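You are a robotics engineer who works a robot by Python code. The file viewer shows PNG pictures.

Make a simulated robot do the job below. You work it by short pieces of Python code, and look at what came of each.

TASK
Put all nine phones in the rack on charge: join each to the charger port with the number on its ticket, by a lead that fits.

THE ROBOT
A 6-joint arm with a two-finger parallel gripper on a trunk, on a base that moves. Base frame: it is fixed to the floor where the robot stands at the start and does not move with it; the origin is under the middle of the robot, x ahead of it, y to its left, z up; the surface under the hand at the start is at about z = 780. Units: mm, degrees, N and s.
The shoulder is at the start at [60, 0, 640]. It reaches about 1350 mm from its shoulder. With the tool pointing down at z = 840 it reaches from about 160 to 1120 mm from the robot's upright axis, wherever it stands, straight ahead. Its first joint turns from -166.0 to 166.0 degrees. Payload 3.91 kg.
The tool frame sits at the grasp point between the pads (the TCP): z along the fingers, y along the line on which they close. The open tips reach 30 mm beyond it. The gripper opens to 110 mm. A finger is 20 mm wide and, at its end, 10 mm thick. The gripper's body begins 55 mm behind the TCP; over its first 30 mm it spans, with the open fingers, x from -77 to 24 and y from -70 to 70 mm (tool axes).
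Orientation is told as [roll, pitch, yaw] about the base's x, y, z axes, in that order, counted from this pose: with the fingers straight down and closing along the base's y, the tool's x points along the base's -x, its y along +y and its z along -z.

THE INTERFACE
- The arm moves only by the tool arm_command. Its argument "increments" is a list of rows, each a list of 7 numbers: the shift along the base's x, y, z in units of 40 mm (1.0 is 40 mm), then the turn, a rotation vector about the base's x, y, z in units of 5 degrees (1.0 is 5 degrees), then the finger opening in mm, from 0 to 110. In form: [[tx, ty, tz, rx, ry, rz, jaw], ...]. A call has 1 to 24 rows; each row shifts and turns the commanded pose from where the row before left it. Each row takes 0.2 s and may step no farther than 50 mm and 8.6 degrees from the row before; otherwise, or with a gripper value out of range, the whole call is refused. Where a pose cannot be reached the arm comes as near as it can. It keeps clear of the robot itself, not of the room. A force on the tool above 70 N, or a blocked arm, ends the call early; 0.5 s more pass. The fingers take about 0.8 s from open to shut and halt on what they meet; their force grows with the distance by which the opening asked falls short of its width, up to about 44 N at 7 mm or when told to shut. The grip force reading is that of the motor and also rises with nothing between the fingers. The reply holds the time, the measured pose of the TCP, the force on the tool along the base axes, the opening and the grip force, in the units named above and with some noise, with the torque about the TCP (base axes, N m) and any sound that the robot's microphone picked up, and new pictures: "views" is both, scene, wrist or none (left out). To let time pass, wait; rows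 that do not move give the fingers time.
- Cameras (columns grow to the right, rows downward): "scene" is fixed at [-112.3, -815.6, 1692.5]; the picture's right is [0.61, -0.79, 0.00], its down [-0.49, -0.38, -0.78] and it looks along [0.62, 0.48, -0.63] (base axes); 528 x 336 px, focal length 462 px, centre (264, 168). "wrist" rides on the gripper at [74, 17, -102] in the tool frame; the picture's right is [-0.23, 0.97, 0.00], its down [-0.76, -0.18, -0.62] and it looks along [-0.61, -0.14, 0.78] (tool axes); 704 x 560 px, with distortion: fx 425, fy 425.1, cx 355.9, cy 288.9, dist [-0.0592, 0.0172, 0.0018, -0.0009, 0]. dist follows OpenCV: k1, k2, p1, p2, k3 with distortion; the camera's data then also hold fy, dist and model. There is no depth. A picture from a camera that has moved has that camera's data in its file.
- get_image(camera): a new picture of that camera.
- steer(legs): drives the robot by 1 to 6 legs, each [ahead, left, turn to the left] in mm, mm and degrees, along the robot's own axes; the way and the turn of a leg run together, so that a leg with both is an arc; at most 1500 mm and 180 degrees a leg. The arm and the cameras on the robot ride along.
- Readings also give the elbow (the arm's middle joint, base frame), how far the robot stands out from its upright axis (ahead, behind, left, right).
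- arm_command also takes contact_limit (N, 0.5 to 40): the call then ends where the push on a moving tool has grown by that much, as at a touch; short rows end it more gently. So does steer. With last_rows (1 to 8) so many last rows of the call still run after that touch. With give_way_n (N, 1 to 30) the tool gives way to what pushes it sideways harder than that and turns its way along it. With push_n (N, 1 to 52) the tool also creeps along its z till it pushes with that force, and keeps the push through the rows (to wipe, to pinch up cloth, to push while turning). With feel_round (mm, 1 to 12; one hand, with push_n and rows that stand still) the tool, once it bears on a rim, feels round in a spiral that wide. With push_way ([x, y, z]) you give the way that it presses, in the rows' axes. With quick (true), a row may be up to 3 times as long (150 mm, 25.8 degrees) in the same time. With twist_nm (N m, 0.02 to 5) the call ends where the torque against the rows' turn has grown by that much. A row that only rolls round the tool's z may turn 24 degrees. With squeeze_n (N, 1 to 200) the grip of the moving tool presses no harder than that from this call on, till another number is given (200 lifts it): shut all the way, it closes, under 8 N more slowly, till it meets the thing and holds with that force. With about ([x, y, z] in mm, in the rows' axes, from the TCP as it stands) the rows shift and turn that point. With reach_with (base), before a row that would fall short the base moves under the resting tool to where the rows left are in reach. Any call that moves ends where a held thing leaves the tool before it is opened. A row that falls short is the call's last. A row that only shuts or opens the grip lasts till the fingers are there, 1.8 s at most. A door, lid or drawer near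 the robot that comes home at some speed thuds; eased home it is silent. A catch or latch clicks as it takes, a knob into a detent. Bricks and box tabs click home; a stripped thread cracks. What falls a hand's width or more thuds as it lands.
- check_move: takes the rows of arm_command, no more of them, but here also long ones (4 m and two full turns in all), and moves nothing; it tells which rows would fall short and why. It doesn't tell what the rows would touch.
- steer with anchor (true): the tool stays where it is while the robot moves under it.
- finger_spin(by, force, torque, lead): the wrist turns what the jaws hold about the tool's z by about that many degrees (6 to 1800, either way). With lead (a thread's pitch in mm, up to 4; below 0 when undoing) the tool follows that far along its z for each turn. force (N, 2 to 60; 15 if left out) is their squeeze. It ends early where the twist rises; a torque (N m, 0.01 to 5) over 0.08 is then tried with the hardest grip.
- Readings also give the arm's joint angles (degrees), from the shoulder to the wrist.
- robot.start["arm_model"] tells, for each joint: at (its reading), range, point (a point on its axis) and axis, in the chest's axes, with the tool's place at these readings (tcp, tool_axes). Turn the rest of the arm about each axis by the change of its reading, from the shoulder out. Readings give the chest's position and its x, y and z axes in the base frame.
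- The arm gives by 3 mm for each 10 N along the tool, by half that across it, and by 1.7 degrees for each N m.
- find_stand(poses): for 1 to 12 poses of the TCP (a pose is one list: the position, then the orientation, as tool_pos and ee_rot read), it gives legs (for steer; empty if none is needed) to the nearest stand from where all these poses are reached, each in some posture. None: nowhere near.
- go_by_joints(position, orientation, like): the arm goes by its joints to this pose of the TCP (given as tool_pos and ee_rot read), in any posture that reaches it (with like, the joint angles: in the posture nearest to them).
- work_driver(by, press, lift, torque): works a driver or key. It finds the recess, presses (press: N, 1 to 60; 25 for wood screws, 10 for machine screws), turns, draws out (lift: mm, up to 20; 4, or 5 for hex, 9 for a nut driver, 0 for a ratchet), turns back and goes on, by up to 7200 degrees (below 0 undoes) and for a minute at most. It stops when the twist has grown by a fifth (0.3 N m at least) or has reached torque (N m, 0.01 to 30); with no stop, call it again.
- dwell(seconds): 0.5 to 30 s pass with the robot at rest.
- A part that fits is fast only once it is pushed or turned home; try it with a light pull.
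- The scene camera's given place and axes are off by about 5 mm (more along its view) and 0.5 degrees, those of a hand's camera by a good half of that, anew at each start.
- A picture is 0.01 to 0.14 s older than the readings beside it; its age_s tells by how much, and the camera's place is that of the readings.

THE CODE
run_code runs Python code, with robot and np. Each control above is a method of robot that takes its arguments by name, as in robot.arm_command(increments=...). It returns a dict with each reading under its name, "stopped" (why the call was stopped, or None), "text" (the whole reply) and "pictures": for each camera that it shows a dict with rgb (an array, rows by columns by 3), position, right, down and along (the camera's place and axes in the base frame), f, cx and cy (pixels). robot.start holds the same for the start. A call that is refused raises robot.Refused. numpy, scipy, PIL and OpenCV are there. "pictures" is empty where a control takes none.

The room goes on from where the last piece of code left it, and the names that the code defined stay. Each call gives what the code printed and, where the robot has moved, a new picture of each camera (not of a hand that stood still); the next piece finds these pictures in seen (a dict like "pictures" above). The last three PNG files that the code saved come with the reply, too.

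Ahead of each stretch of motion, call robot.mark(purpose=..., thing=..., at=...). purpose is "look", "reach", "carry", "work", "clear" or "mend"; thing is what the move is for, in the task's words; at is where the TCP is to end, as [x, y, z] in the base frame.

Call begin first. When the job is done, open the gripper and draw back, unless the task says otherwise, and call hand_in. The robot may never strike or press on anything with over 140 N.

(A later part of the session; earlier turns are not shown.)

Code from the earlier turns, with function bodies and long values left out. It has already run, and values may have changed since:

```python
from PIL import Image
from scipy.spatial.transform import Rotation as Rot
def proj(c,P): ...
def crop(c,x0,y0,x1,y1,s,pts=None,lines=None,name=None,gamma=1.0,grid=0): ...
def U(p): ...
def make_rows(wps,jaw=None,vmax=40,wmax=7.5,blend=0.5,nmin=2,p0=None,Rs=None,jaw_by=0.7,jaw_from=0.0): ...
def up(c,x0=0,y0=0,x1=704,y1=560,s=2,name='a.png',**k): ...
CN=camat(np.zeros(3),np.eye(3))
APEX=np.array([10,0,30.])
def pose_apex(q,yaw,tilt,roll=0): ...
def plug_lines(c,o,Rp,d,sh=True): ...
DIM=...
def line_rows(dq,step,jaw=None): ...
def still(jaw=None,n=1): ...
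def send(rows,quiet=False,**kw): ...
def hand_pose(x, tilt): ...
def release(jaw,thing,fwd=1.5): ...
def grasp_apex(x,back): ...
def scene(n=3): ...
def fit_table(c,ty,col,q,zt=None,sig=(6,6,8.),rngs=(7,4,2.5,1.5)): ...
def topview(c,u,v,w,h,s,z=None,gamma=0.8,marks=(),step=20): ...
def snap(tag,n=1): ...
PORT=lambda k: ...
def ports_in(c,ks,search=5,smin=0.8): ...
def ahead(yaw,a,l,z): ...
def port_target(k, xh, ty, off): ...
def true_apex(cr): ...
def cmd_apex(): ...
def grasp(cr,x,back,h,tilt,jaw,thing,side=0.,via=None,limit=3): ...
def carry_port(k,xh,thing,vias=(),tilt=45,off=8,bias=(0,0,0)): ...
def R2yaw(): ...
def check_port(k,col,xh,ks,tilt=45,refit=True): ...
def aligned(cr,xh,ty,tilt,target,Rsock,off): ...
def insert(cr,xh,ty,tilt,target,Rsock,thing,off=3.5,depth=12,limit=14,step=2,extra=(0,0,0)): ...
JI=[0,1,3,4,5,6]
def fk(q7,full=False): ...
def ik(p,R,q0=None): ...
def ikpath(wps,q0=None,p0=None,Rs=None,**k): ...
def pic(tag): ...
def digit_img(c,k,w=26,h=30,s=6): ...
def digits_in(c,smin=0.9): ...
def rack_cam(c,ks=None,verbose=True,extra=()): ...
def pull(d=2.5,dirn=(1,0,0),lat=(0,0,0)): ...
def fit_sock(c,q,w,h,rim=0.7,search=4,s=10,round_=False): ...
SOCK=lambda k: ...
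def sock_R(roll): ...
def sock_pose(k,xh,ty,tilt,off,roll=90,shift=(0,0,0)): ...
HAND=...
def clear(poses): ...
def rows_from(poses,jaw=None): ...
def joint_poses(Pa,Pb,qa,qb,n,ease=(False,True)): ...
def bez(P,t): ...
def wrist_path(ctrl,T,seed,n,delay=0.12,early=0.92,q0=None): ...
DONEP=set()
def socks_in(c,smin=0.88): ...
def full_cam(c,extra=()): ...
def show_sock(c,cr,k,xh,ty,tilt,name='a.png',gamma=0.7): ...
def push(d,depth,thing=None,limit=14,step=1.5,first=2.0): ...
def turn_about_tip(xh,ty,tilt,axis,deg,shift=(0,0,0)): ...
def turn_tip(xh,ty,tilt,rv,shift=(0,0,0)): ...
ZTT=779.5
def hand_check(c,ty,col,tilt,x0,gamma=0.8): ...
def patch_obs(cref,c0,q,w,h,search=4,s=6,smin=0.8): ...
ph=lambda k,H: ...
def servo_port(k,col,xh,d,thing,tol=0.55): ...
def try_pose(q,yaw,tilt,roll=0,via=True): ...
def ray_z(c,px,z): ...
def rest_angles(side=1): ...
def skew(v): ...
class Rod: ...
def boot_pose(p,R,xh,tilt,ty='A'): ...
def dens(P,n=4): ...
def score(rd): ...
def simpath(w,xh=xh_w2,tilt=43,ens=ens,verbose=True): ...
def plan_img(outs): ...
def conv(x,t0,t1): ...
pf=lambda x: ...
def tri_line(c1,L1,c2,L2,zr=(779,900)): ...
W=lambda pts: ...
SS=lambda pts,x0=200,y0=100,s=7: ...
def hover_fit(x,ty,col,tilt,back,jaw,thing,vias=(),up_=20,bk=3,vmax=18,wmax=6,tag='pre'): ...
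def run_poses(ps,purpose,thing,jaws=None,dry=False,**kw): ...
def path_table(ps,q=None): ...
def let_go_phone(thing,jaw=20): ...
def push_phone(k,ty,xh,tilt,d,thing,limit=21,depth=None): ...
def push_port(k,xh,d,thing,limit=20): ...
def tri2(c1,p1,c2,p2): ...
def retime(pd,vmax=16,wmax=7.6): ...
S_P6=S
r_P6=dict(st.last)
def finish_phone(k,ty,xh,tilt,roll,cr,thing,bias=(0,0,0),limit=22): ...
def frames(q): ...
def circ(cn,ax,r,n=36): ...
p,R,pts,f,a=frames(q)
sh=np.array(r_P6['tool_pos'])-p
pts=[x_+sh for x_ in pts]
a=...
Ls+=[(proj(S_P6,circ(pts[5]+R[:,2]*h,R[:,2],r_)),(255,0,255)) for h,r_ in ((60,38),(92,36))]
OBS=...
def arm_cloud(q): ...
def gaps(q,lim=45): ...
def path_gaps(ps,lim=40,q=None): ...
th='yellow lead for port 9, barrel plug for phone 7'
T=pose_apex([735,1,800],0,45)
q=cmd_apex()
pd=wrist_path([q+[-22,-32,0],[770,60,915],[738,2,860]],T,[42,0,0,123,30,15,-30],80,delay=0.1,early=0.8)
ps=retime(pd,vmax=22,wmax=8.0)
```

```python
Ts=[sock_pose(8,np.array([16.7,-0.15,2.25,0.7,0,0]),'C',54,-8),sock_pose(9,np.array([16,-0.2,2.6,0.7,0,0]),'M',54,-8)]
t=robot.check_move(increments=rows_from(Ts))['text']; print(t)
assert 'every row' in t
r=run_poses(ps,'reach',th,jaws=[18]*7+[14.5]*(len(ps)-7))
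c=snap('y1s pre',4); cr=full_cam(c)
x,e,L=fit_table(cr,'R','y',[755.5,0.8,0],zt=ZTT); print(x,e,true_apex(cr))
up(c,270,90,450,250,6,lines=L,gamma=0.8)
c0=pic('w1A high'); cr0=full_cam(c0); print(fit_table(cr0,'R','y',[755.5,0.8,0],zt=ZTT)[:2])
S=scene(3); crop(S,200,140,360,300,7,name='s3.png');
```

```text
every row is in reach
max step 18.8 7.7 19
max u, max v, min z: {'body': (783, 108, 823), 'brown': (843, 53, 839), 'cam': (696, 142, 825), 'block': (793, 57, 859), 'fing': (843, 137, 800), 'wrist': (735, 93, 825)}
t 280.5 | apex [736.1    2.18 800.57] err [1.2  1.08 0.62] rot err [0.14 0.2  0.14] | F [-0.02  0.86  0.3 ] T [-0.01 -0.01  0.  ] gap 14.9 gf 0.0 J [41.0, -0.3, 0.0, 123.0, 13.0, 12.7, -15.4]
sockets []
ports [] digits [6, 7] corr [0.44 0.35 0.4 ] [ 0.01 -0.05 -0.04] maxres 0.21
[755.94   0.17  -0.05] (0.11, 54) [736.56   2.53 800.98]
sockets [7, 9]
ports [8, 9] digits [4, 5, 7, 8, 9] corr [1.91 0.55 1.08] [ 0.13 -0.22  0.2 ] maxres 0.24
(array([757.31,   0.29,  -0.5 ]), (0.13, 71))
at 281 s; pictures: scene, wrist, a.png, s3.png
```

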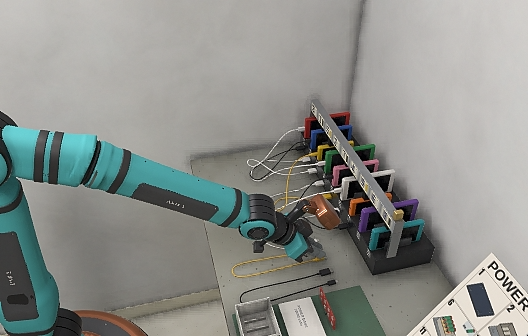

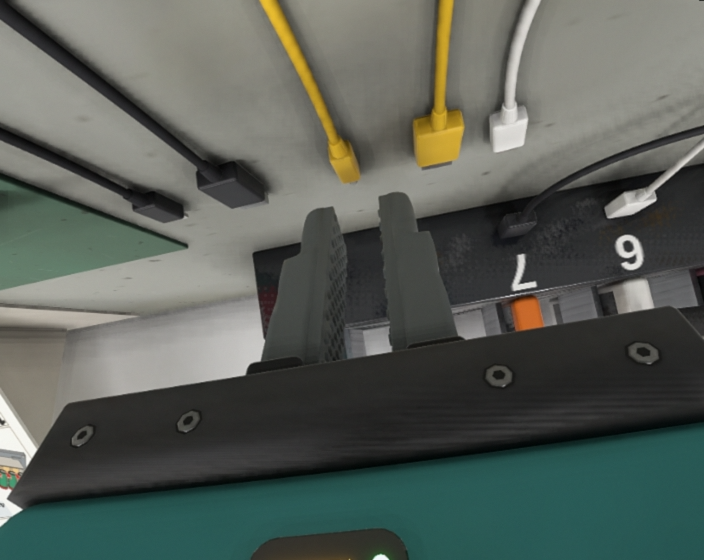

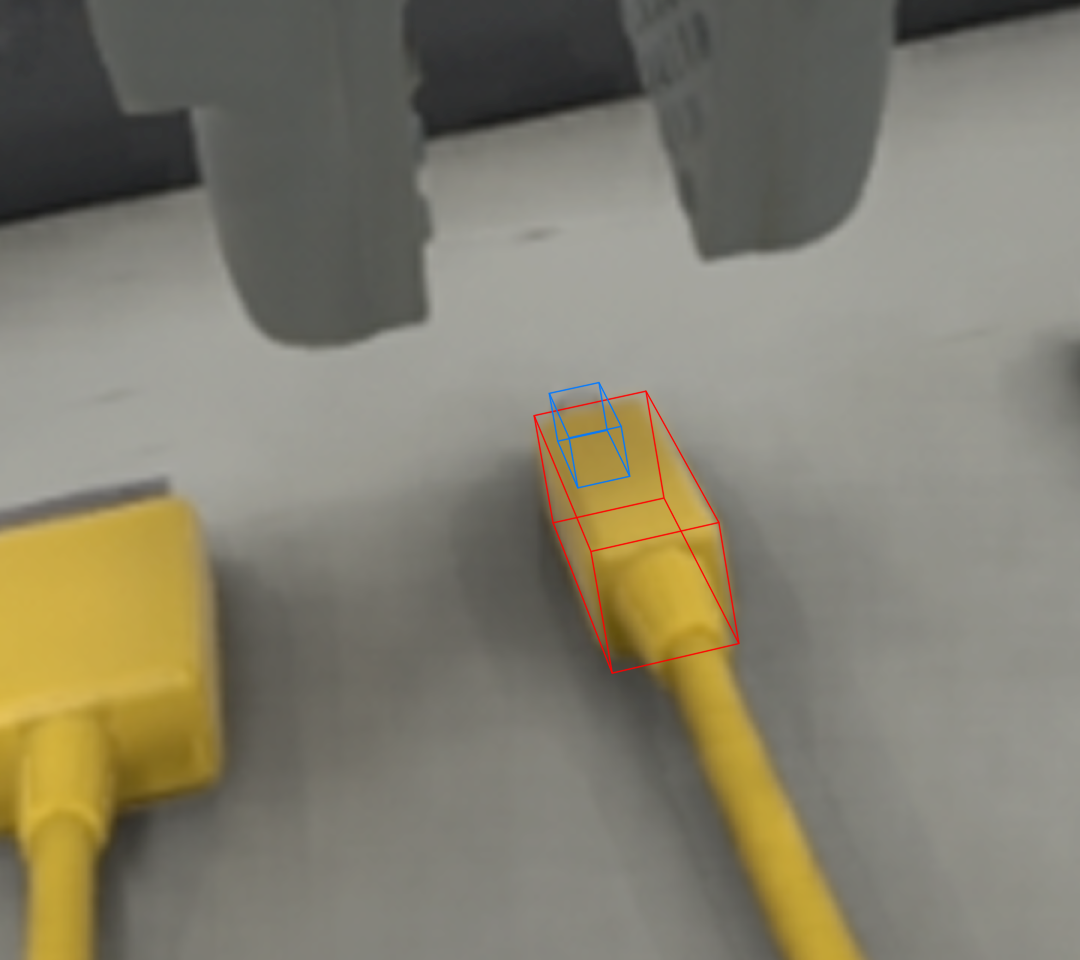

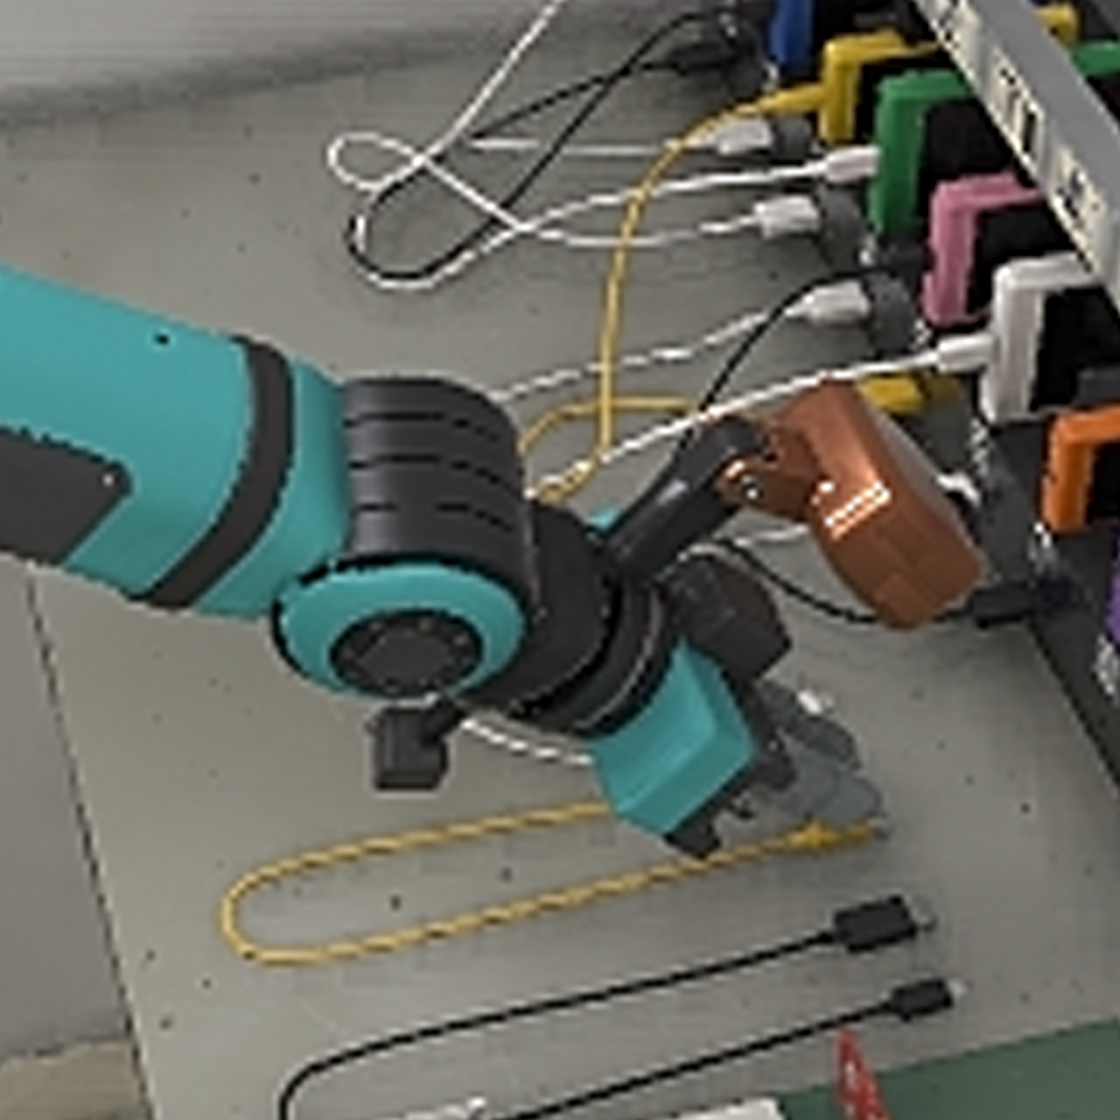

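```python
x=np.array([756.6,0.2,-0.2])
r=grasp(cr,x,17.5,1.9,45,14.5,th)
c=snap('y1s low',3); cr=full_cam(c); a=true_apex(cr); print('apex',a,'want',grasp_apex(x,17.5))
assert not r['stopped'] and np.linalg.norm((a-grasp_apex(x,17.5))[:2])<2.5 and a[2]<ZTT+3.5
r=send(still(0,2)); c=snap('y1s grip',4); xh=hand_check(c,'R','y',45,[x[0]-a[0],0,ZTT+3.75-a[2],0,0,0])
cy=pic('y2s grip'); Image.fromarray(np.hstack([crop(c,315,170,395,240,8,lines=plug_lines(CN,*hand_pose(xh,45),DIM['R']),gamma=0.8),crop(c,315,170,395,240,8,gamma=0.8,grid=10),crop(cy,315,170,395,240,8,gamma=0.8,grid=10)])).save('grip.png')
assert abs(r['finger_gap']-6.6)<0.5
T=sock_pose(7,xh,'R',45,13,roll=0,shift=(0,-1,-0.5)); ta=U(T[0]+T[1]@APEX); q=cmd_apex()
w=[pose_apex(q+[6,3,25],0,45),pose_apex([775,55,855],0,45),pose_apex(ta+[-10,0,1],0,45),T]
rows,ps=make_rows(w,vmax=16,wmax=5,blend=1.0)
r=run_poses(ps,'carry',th)
c=snap('P7 pre',4); cr=full_cam(c); show_sock(c,cr,7,xh,'R',45)
S=scene(3); crop(S,200,140,360,300,7,name='s3.png');
```

```text
t 282.3 | apex [737.55  -0.1  780.34] err [ 0.16  1.17 -0.  ] rot err [ 0.07  0.3  -0.13] | F [-0.92  0.05  0.7 ] T [ 0.02  0.01 -0.02] gap 14.9 gf 0.1 J [41.0, 0.9, 0.0, 124.1, 13.7, 10.5, -15.9]
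sockets []
ports [] digits [6, 7] corr [0.5  0.97 0.87] [ 0.05 -0.09  0.01] maxres 0.32
apex [738.08   0.9  781.24] want [739.1    0.26 779.6 ]
t 283.1 | apex [737.73  -0.34 780.14] err [ 0.34  0.93 -0.2 ] rot err [ 0.07  0.3  -0.13] | F [ 0.66 -0.38 -0.7 ] T [-0.03 -0.02  0.01] gap 6.7 gf 44.0 J [41.0, 0.9, 0.0, 124.0, 13.6, 10.6, -15.8]
    mean force: [0.23, -0.17, 0.11]
hand [18.52 -0.2   2.48  0.04 -0.07  0.04] (0.06, 8)
max step 16.5 0.1 11
max u, max v, min z: {'body': (778, 131, 836), 'brown': (849, 115, 903), 'cam': (684, 111, 811), 'block': (792, 95, 874), 'fing': (828, 99, 786), 'wrist': (738, 129, 877)}
t 286.1 | apex [813.9   77.72 858.59] err [-0.36 -0.88 -0.63] rot err [ 0.04  0.06 -0.07] | F [ 0.69  0.9  -0.5 ] T [-0.01  0.02 -0.02] gap 6.7 gf 44.1 J [33.1, 4.5, 0.0, 110.9, -9.3, 19.9, 11.9]
sockets [8, 9]
ports [9] digits [6, 7, 8, 9] corr [2.1  2.14 0.64] [ 0.05 -0.06  0.14] maxres 0.33
to go [11.26 -0.43  0.49] axis [ 1. -0.  0.]
at 286 s; pictures: scene, wrist, grip.png, a.png, s3.png
```

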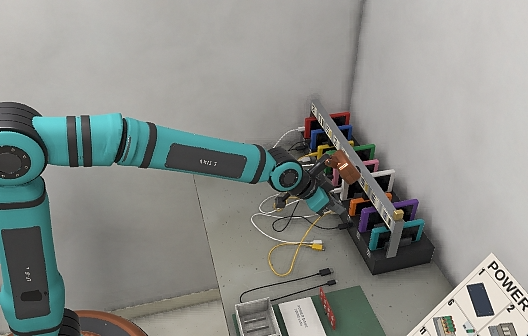

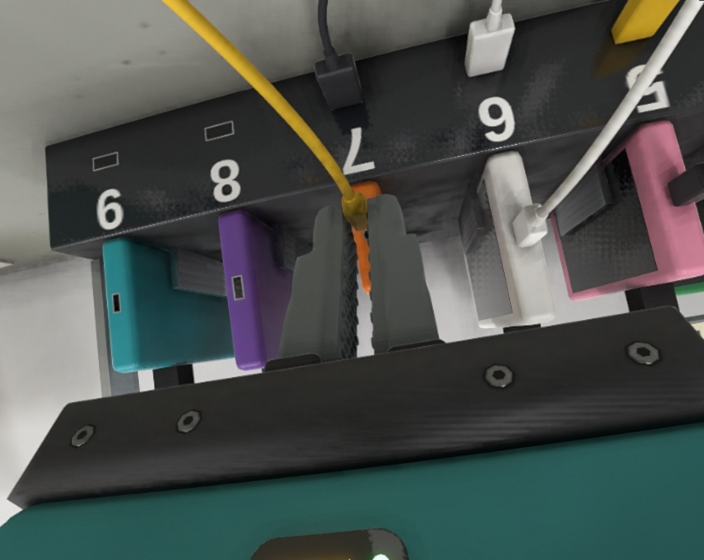

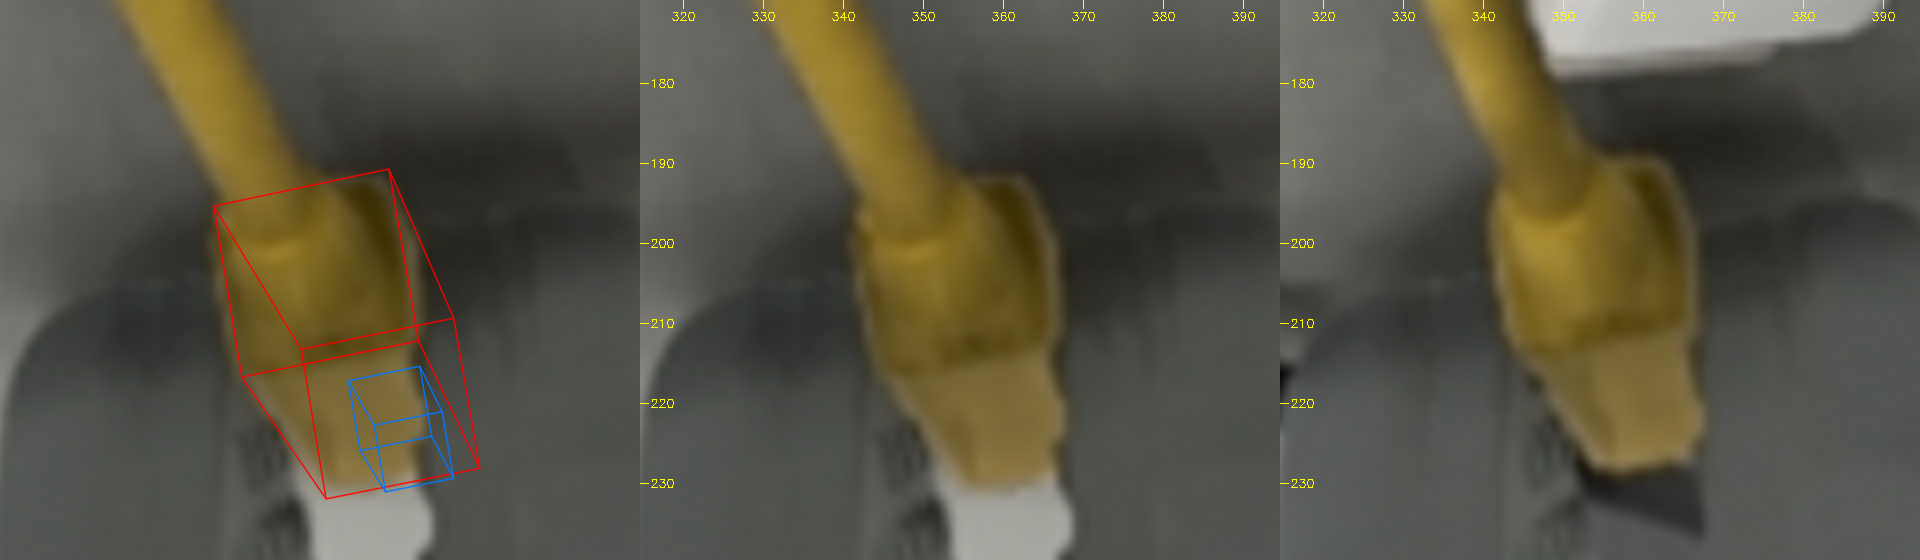

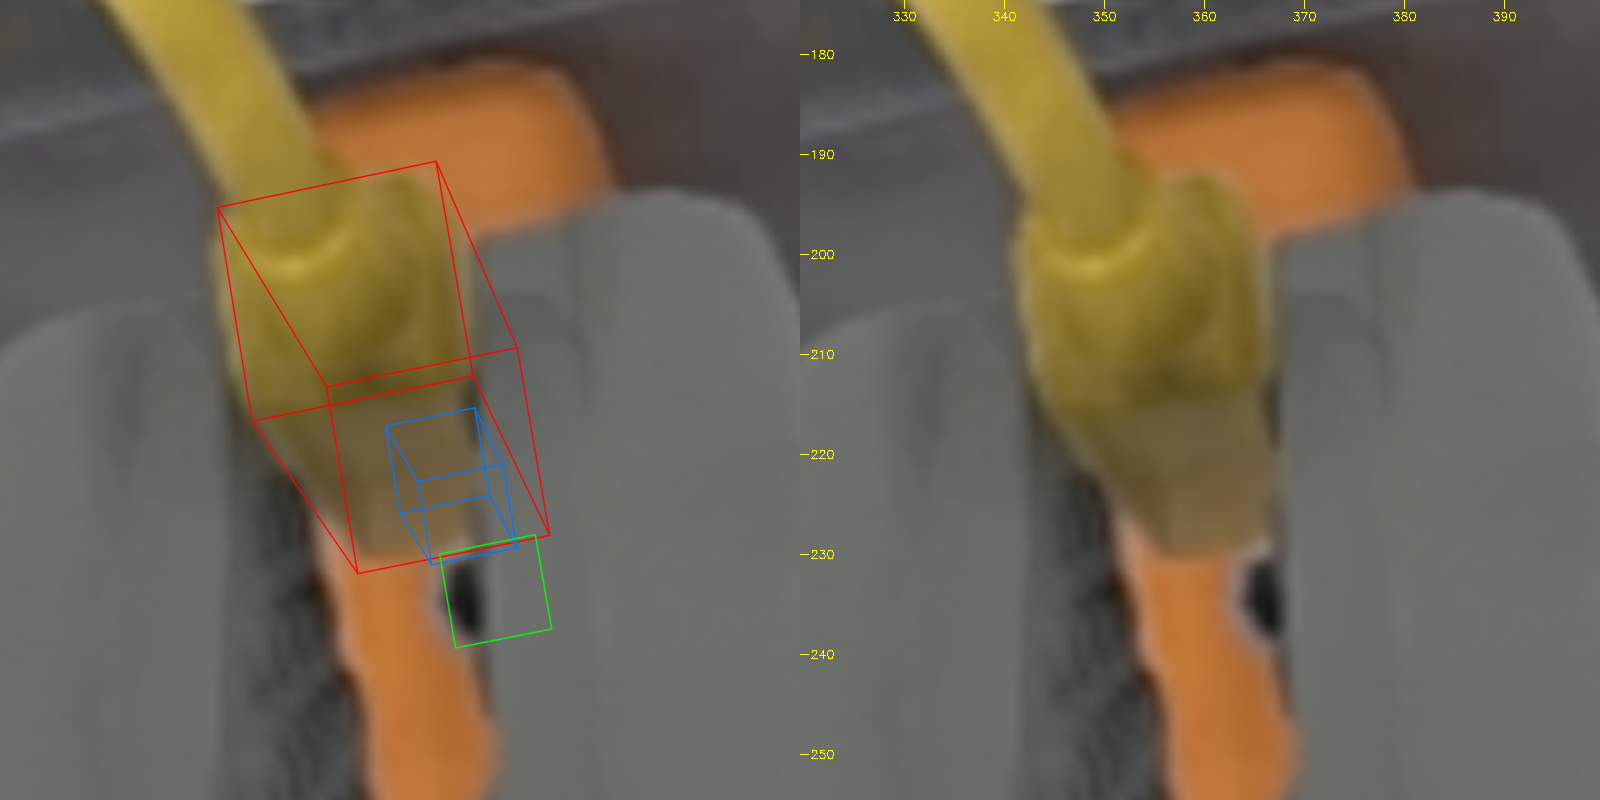

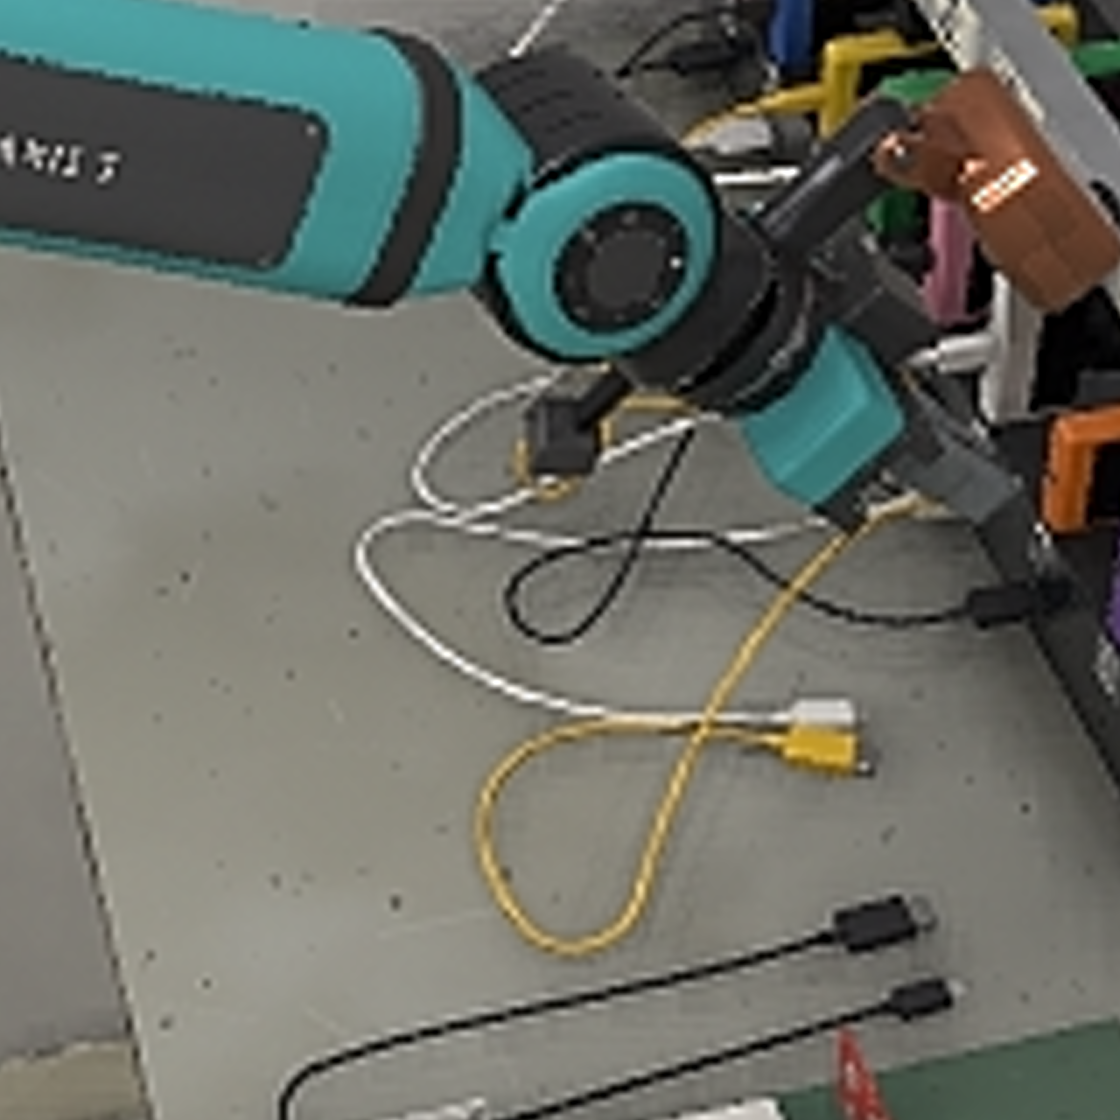

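```python
xh=np.array([18.5,-0.2,2.35,-0.3,0,0])
ok,c,cr=finish_phone(7,'R',xh,45,0,cr,'yellow barrel plug into phone 7',bias=(0,-0.1,0),limit=20)
```

```text
t 287.0 | apex [820.54  77.73 860.19] err [ 0.66 -0.37  0.55] rot err [0.  0.4 0. ] | F [-0.26  0.18 -0.4 ] T [-0.02 -0.03  0.05] gap 6.7 gf 44.0 J [33.2, 4.9, 0.0, 110.2, -9.1, 20.1, 11.7]
sockets [8, 9]
ports [8, 9] digits [6, 7, 8, 9] corr [ 1.02  1.85 -0.23] [0.08 0.01 0.11] maxres 0.41
to go [ 5.75 -0.16 -0.01] axis [ 1.   -0.   -0.01]
t 290.7 | apex [835.1   78.77 859.67] err [0.01 1.28 0.16] rot err [-0.42  0.9  -0.32] | F [-3.85 -1.54 -3.2 ] T [-0.03  0.19 -0.03] gap 6.7 gf 44.3 J [33.2, 6.4, 0.0, 108.3, -9.5, 21.2, 11.9]
    heard: snap | stopped in row 16: the force on the tool changed by as much as was asked; the commanded pose now lies on the row's line, as far along as the tool got
moved [14.56  1.04 -0.52]
sockets [8, 9]
ports [] digits [6, 7, 8, 9] corr [1.55 0.9  0.33] [0.16 0.05 0.16] maxres 0.36
True to go [-9.34 -0.19  0.2 ]
t 291.6 | apex [835.68  78.98 858.52] err [ 3.09  0.83 -1.3 ] rot err [-0.28 -0.1   0.02] | F [ 4.03 -4.48 -1.7 ] T [-0.09 -0.   -0.13] gap 6.7 gf 44.5 J [33.2, 6.1, 0.0, 109.0, -9.7, 19.6, 12.0]
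    mean force: [0.72, -5.73, -2.29]
pull moved [ 0.58  0.21 -1.15]
held True
at 292 s; pictures: scene, wrist, a.png
```

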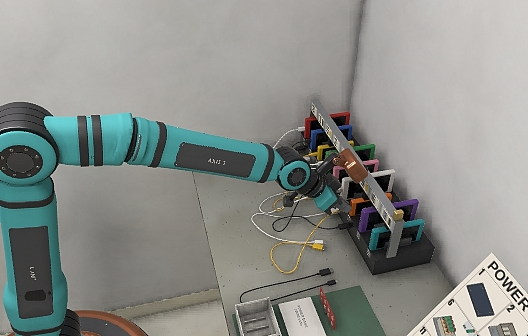

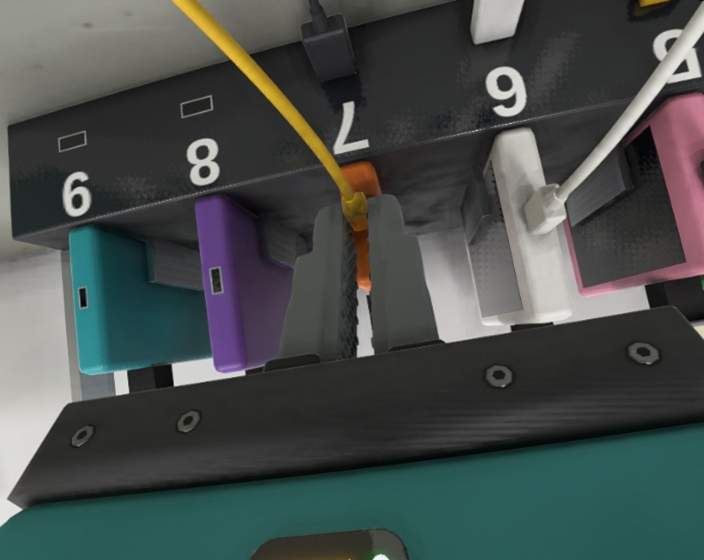

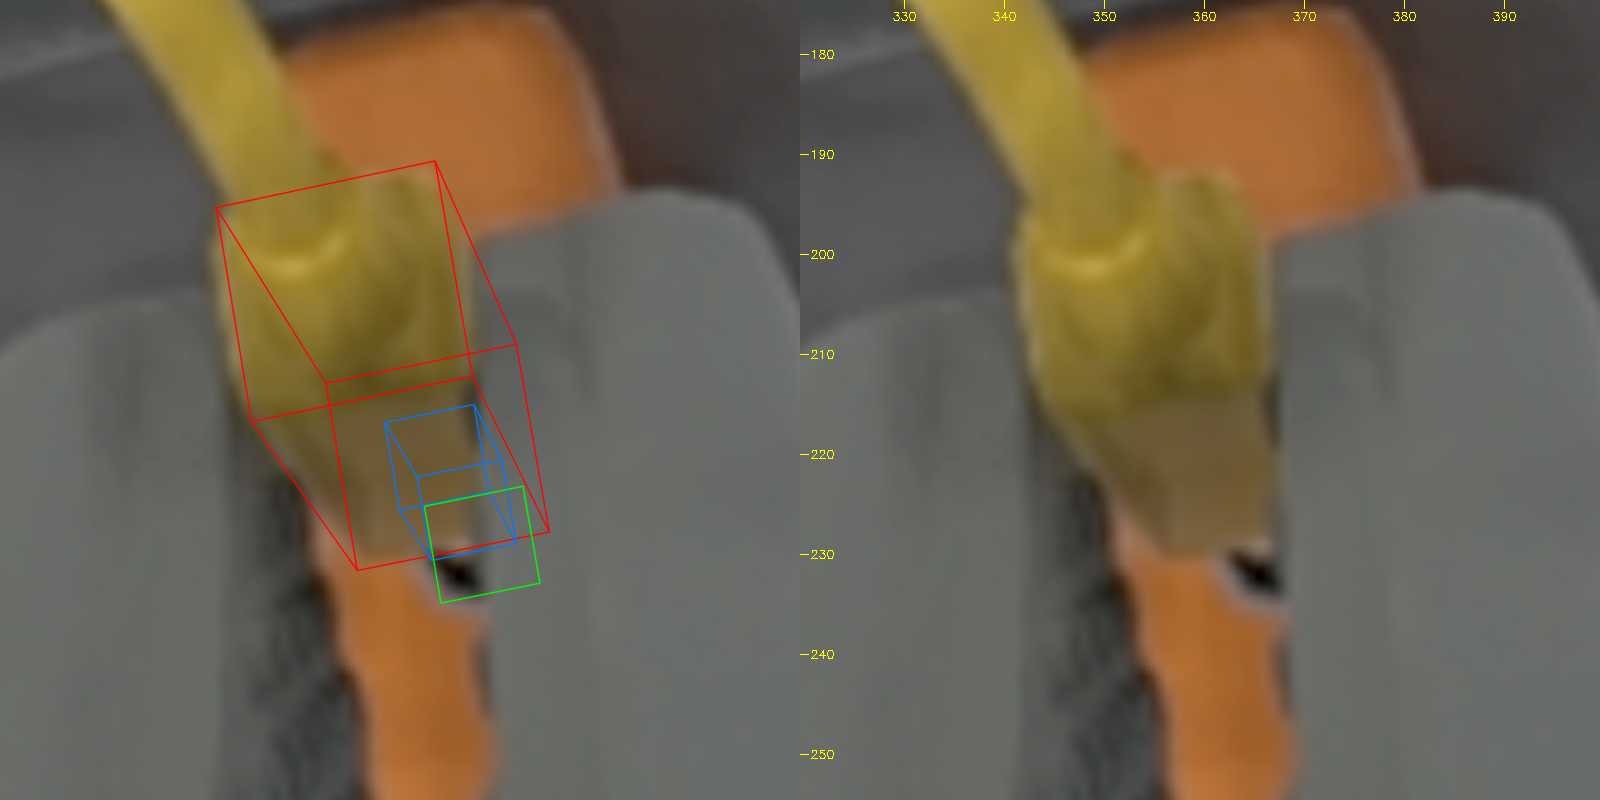

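```python
DONEP.add(7)
release(20,'yellow barrel plug in phone 7',fwd=2)
q=cmd_apex(); th='yellow lead from phone 7, big plug for port 9'
w=[pose_apex(q+[-8,-2,15],0,45),pose_apex([808,40,868],-6,42),pose_apex([785,28,835],-14,37),pose_apex([765,36,822],-16,35)]
rows,ps=make_rows(w,vmax=16,wmax=5,blend=0.9)
r=run_poses(ps,'reach',th)
c=snap('y1A high',4); cr=full_cam(c); up(c,s=2)
Image.fromarray(topview(cr,760,40,130,110,8)).save('tv.png')
S=scene(3); crop(S,200,140,360,300,7,name='s3.png');
```

```text
max step 16.1 3.8 9
max u, max v, min z: {'body': (796, 130, 884), 'brown': (865, 114, 936), 'cam': (702, 110, 873), 'block': (809, 94, 915), 'fing': (846, 98, 822), 'wrist': (755, 128, 932)}
t 294.9 | apex [767.22  38.05 821.26] err [ 2.33  2.05 -0.71] rot err [ 0.06  0.19 -0.2 ] | F [ 0.02 -0.36  0.5 ] T [-0.   -0.01 -0.04] gap 20.7 gf 0.1 J [33.8, 3.9, 0.0, 112.9, -21.3, 31.6, 34.7]
sockets []
ports [] digits [6, 7] corr [0.62 1.65 1.53] [ 0.12 -0.12  0.09] maxres 0.09
at 295 s; pictures: scene, wrist, a.png, tv.png, s3.png
```

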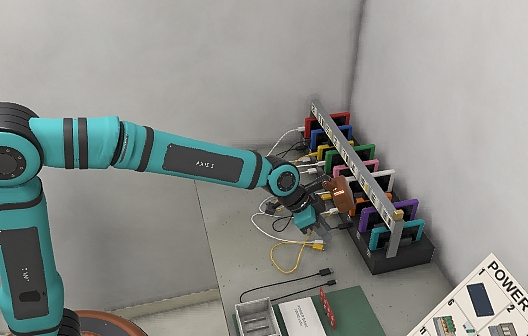

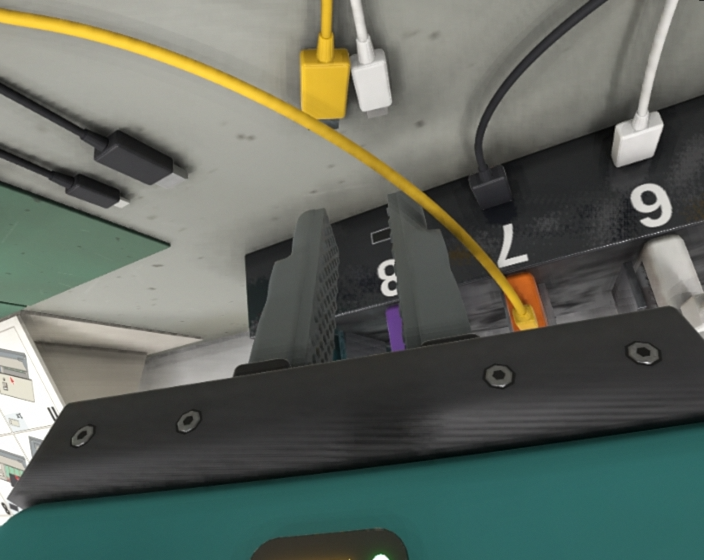

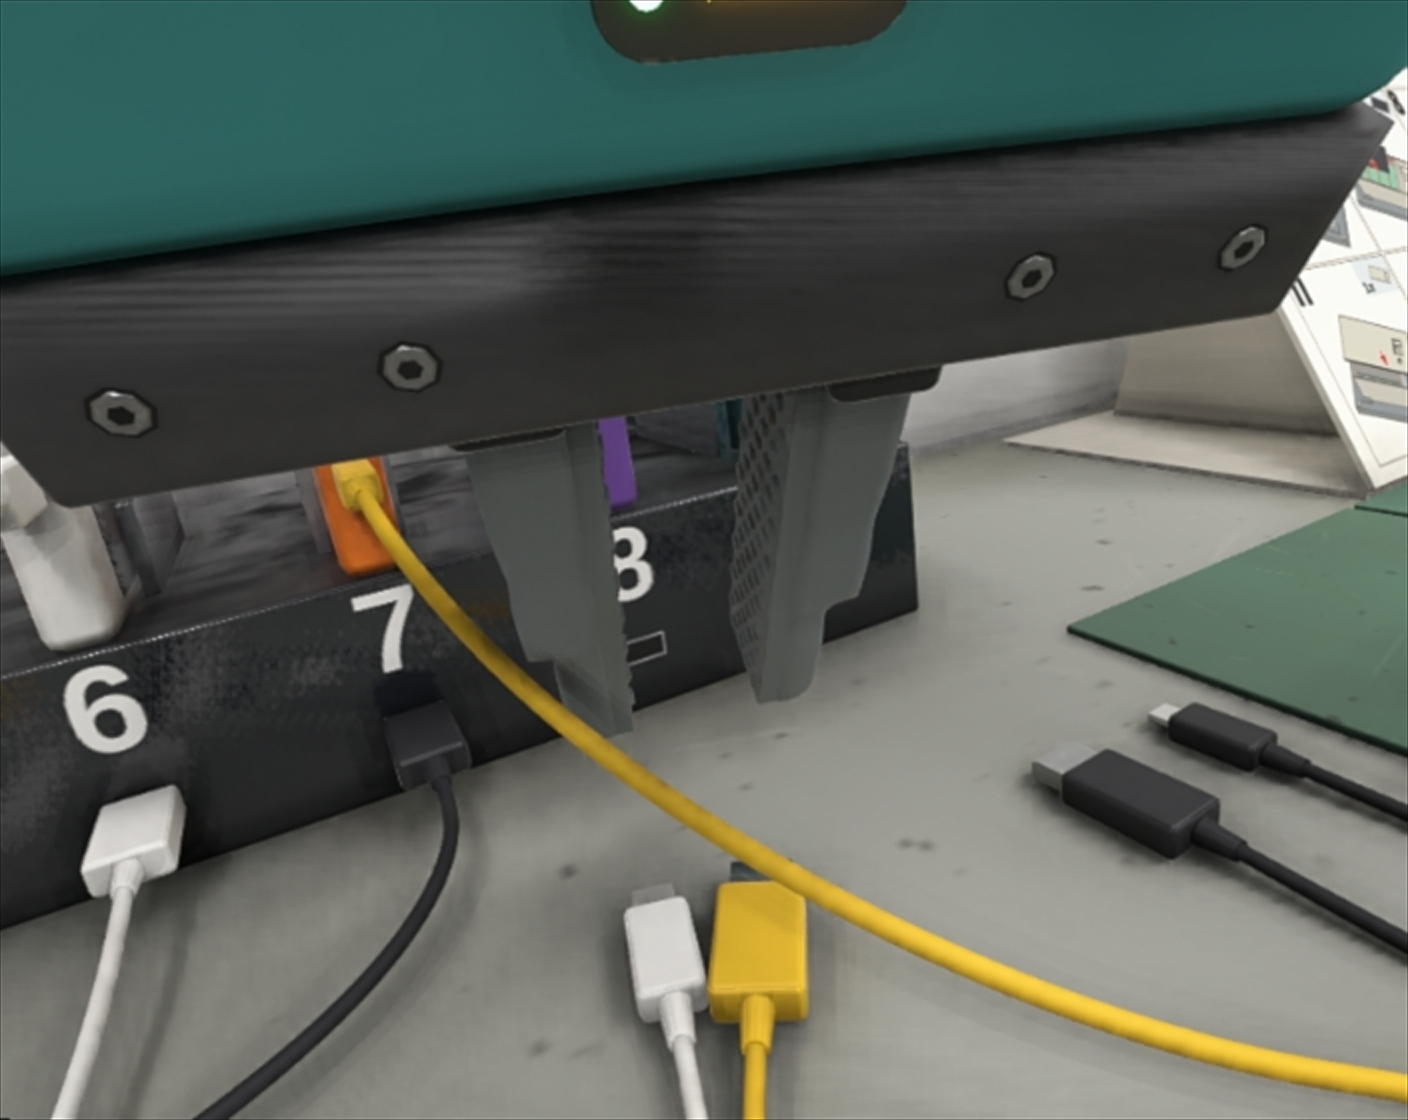

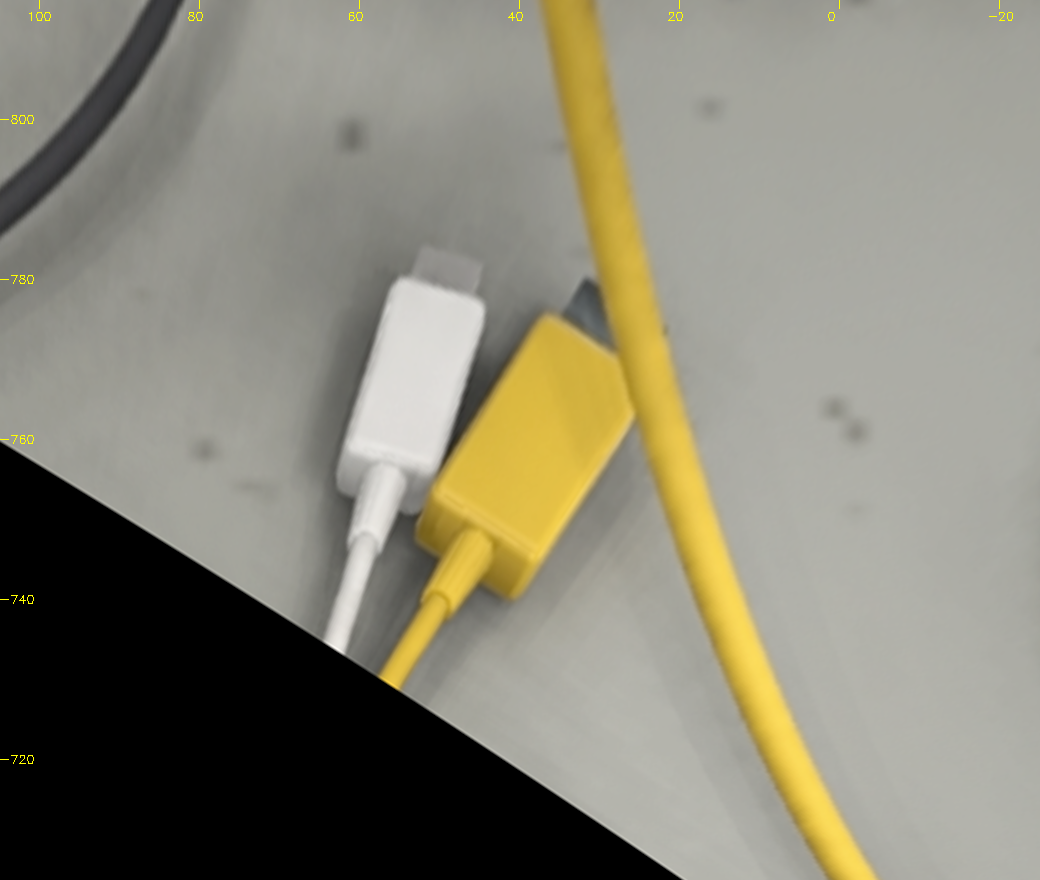

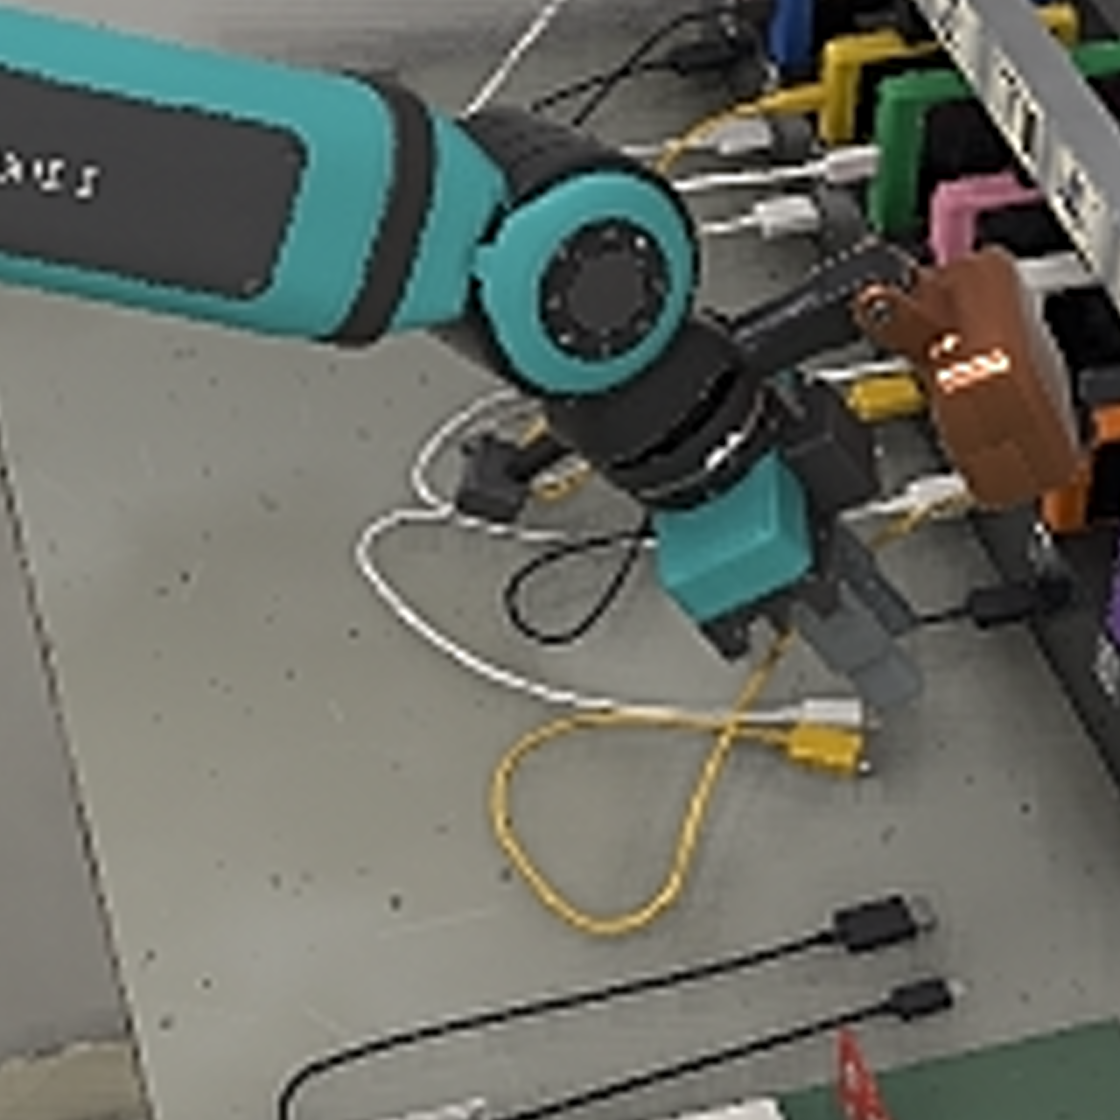

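```python
xy,e,Ly=fit_table(cr,'A','y',[766,32,-31],zt=ZTT); print(xy,e)
xw,e,Lw=fit_table(cr,'C','w',[773,51,-13],zt=ZTT); print(xw,e)
g=grasp_apex(xy,25.3+7.3)+ahead(xy[2],0,-0.6,0); g[2]=ZTT+1.3
off=cmd_apex()-true_apex(cr)
w=[pose_apex(g+off+ahead(xy[2],14,0,26),-25,42),pose_apex(g+0.5*off+ahead(xy[2],1,0,11),xy[2],45)]
rows,ps=make_rows(w,vmax=10,wmax=4,blend=0.9)
r=run_poses(ps,'reach',th,jaws=[8.5]*len(ps))
c=snap('y1A boot pre',4); cr=full_cam(c); a=true_apex(cr)
x2,e,L=fit_table(cr,'A','y',xy,zt=ZTT,rngs=(5,3,2,1.5)); print(x2,e,'apex',a,'want',g)
up(c,280,120,430,260,7,lines=L,gamma=0.8)
```

```text
[766.07  32.91 -32.63] (0.14, 112)
[774.09  51.18 -17.11] (0.43, 88)
max step 9.2 3.8 7
max u, max v, min z: {'body': (757, 143, 842), 'brown': (827, 97, 908), 'cam': (655, 165, 817), 'block': (762, 97, 879), 'fing': (784, 97, 791), 'wrist': (717, 186, 882)}
t 296.9 | apex [739.86  48.33 791.37] err [ 2.02  0.72 -0.08] rot err [ 0.07 -0.28  0.14] | F [-0.1  0.8  0.6] T [0.04 0.01 0.03] gap 9.5 gf 0.1 J [27.3, 3.2, 0.0, 120.1, -57.8, 34.1, 85.5]
sockets []
ports [8] digits [7, 8, 9] corr [1.62 2.72 0.95] [ 0.12 -0.12  0.21] maxres 0.21
[766.7   33.53 -30.72] (0.17, 49) apex [741.56  51.16 792.34] want [738.29  49.98 780.8 ]
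at 297 s; pictures: scene, wrist, a.png
```

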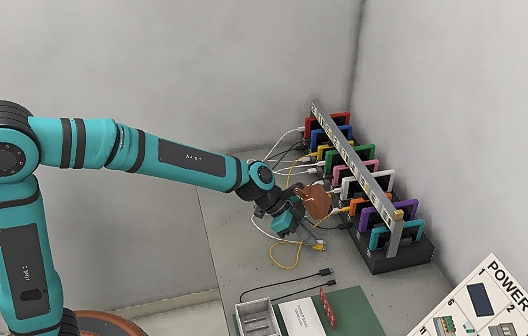

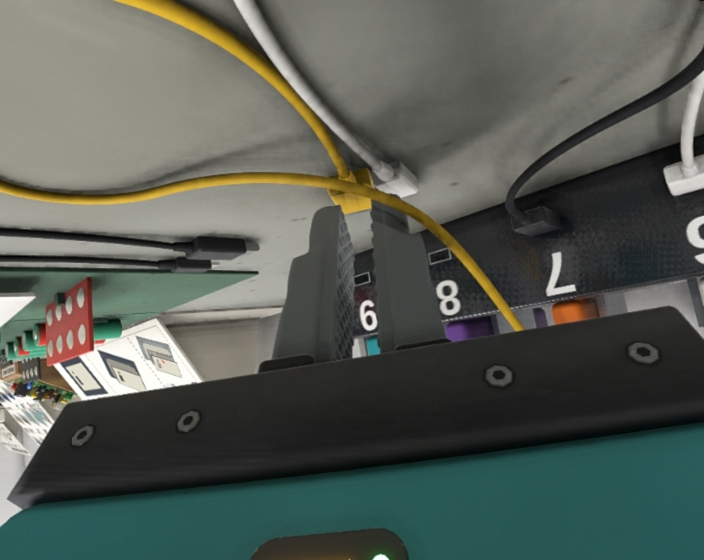

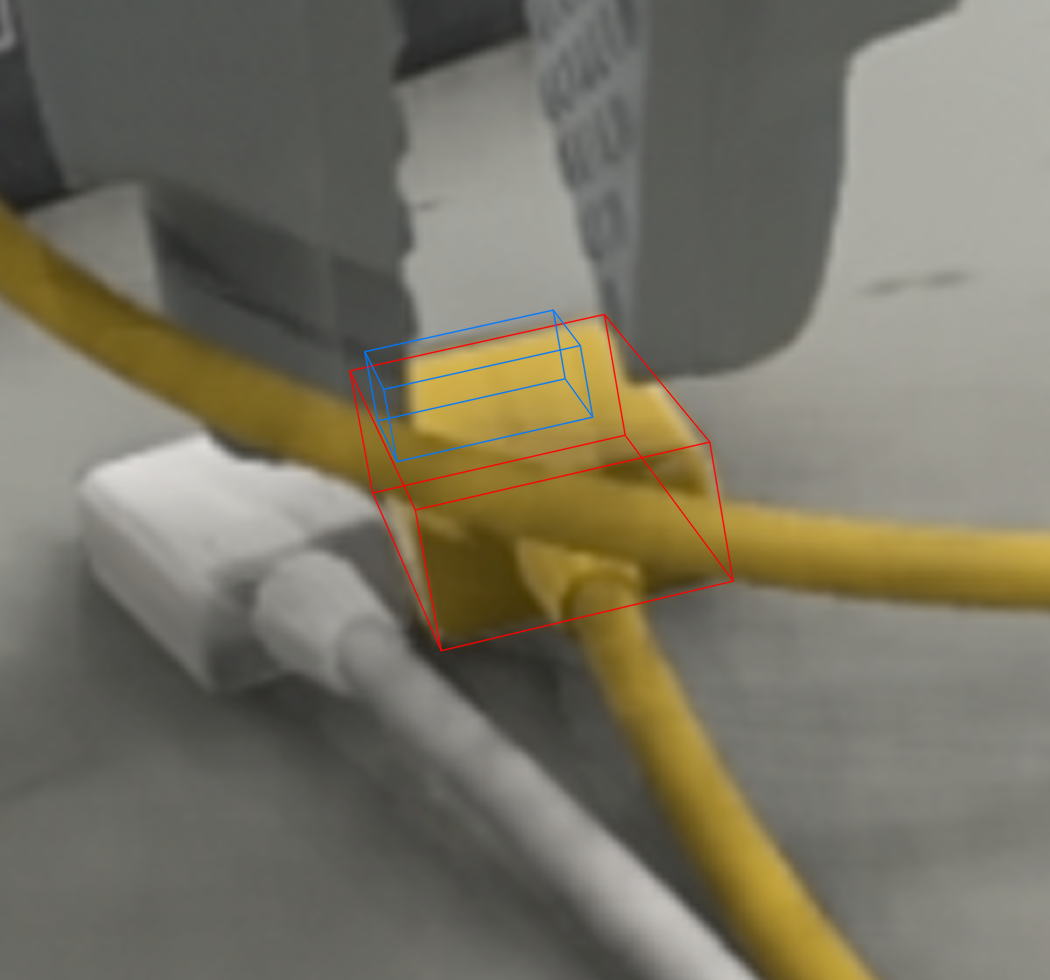

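```python
g=grasp_apex(x2,32.8)+ahead(x2[2],0,-0.9,0); g[2]=ZTT+1.4; dq=g-a; print(dq)
r=send(line_rows([dq[0],dq[1],-4],4)+line_rows([0,0,dq[2]+4],2.5),contact_limit=3)
c=snap('y1A boot low',4); cr=full_cam(c); a=true_apex(cr); print(a,g)
up(c,290,140,420,260,8,gamma=0.7)
```

```text
[ -3.52  -1.64 -11.44]
t 298.6 | apex [735.44  47.37 783.87] err [1.13 1.39 0.  ] rot err [ 0.07 -0.28  0.14] | F [ 0.48 -0.14  0.6 ] T [ 0.01 -0.01 -0.04] gap 9.5 gf 0.0 J [27.4, 3.3, 0.0, 121.0, -59.1, 33.5, 87.0]
    stopped in row 5: the force on the tool changed by as much as was asked; the commanded pose now lies on the row's line, as far along as the tool got
sockets []
ports [8] digits [7, 8] corr [2.23 2.28 0.69] [ 0.06 -0.1   0.22] maxres 0.31
[737.74  49.73 784.57] [738.05  49.52 780.9 ]
at 299 s; pictures: scene, wrist, a.png
```

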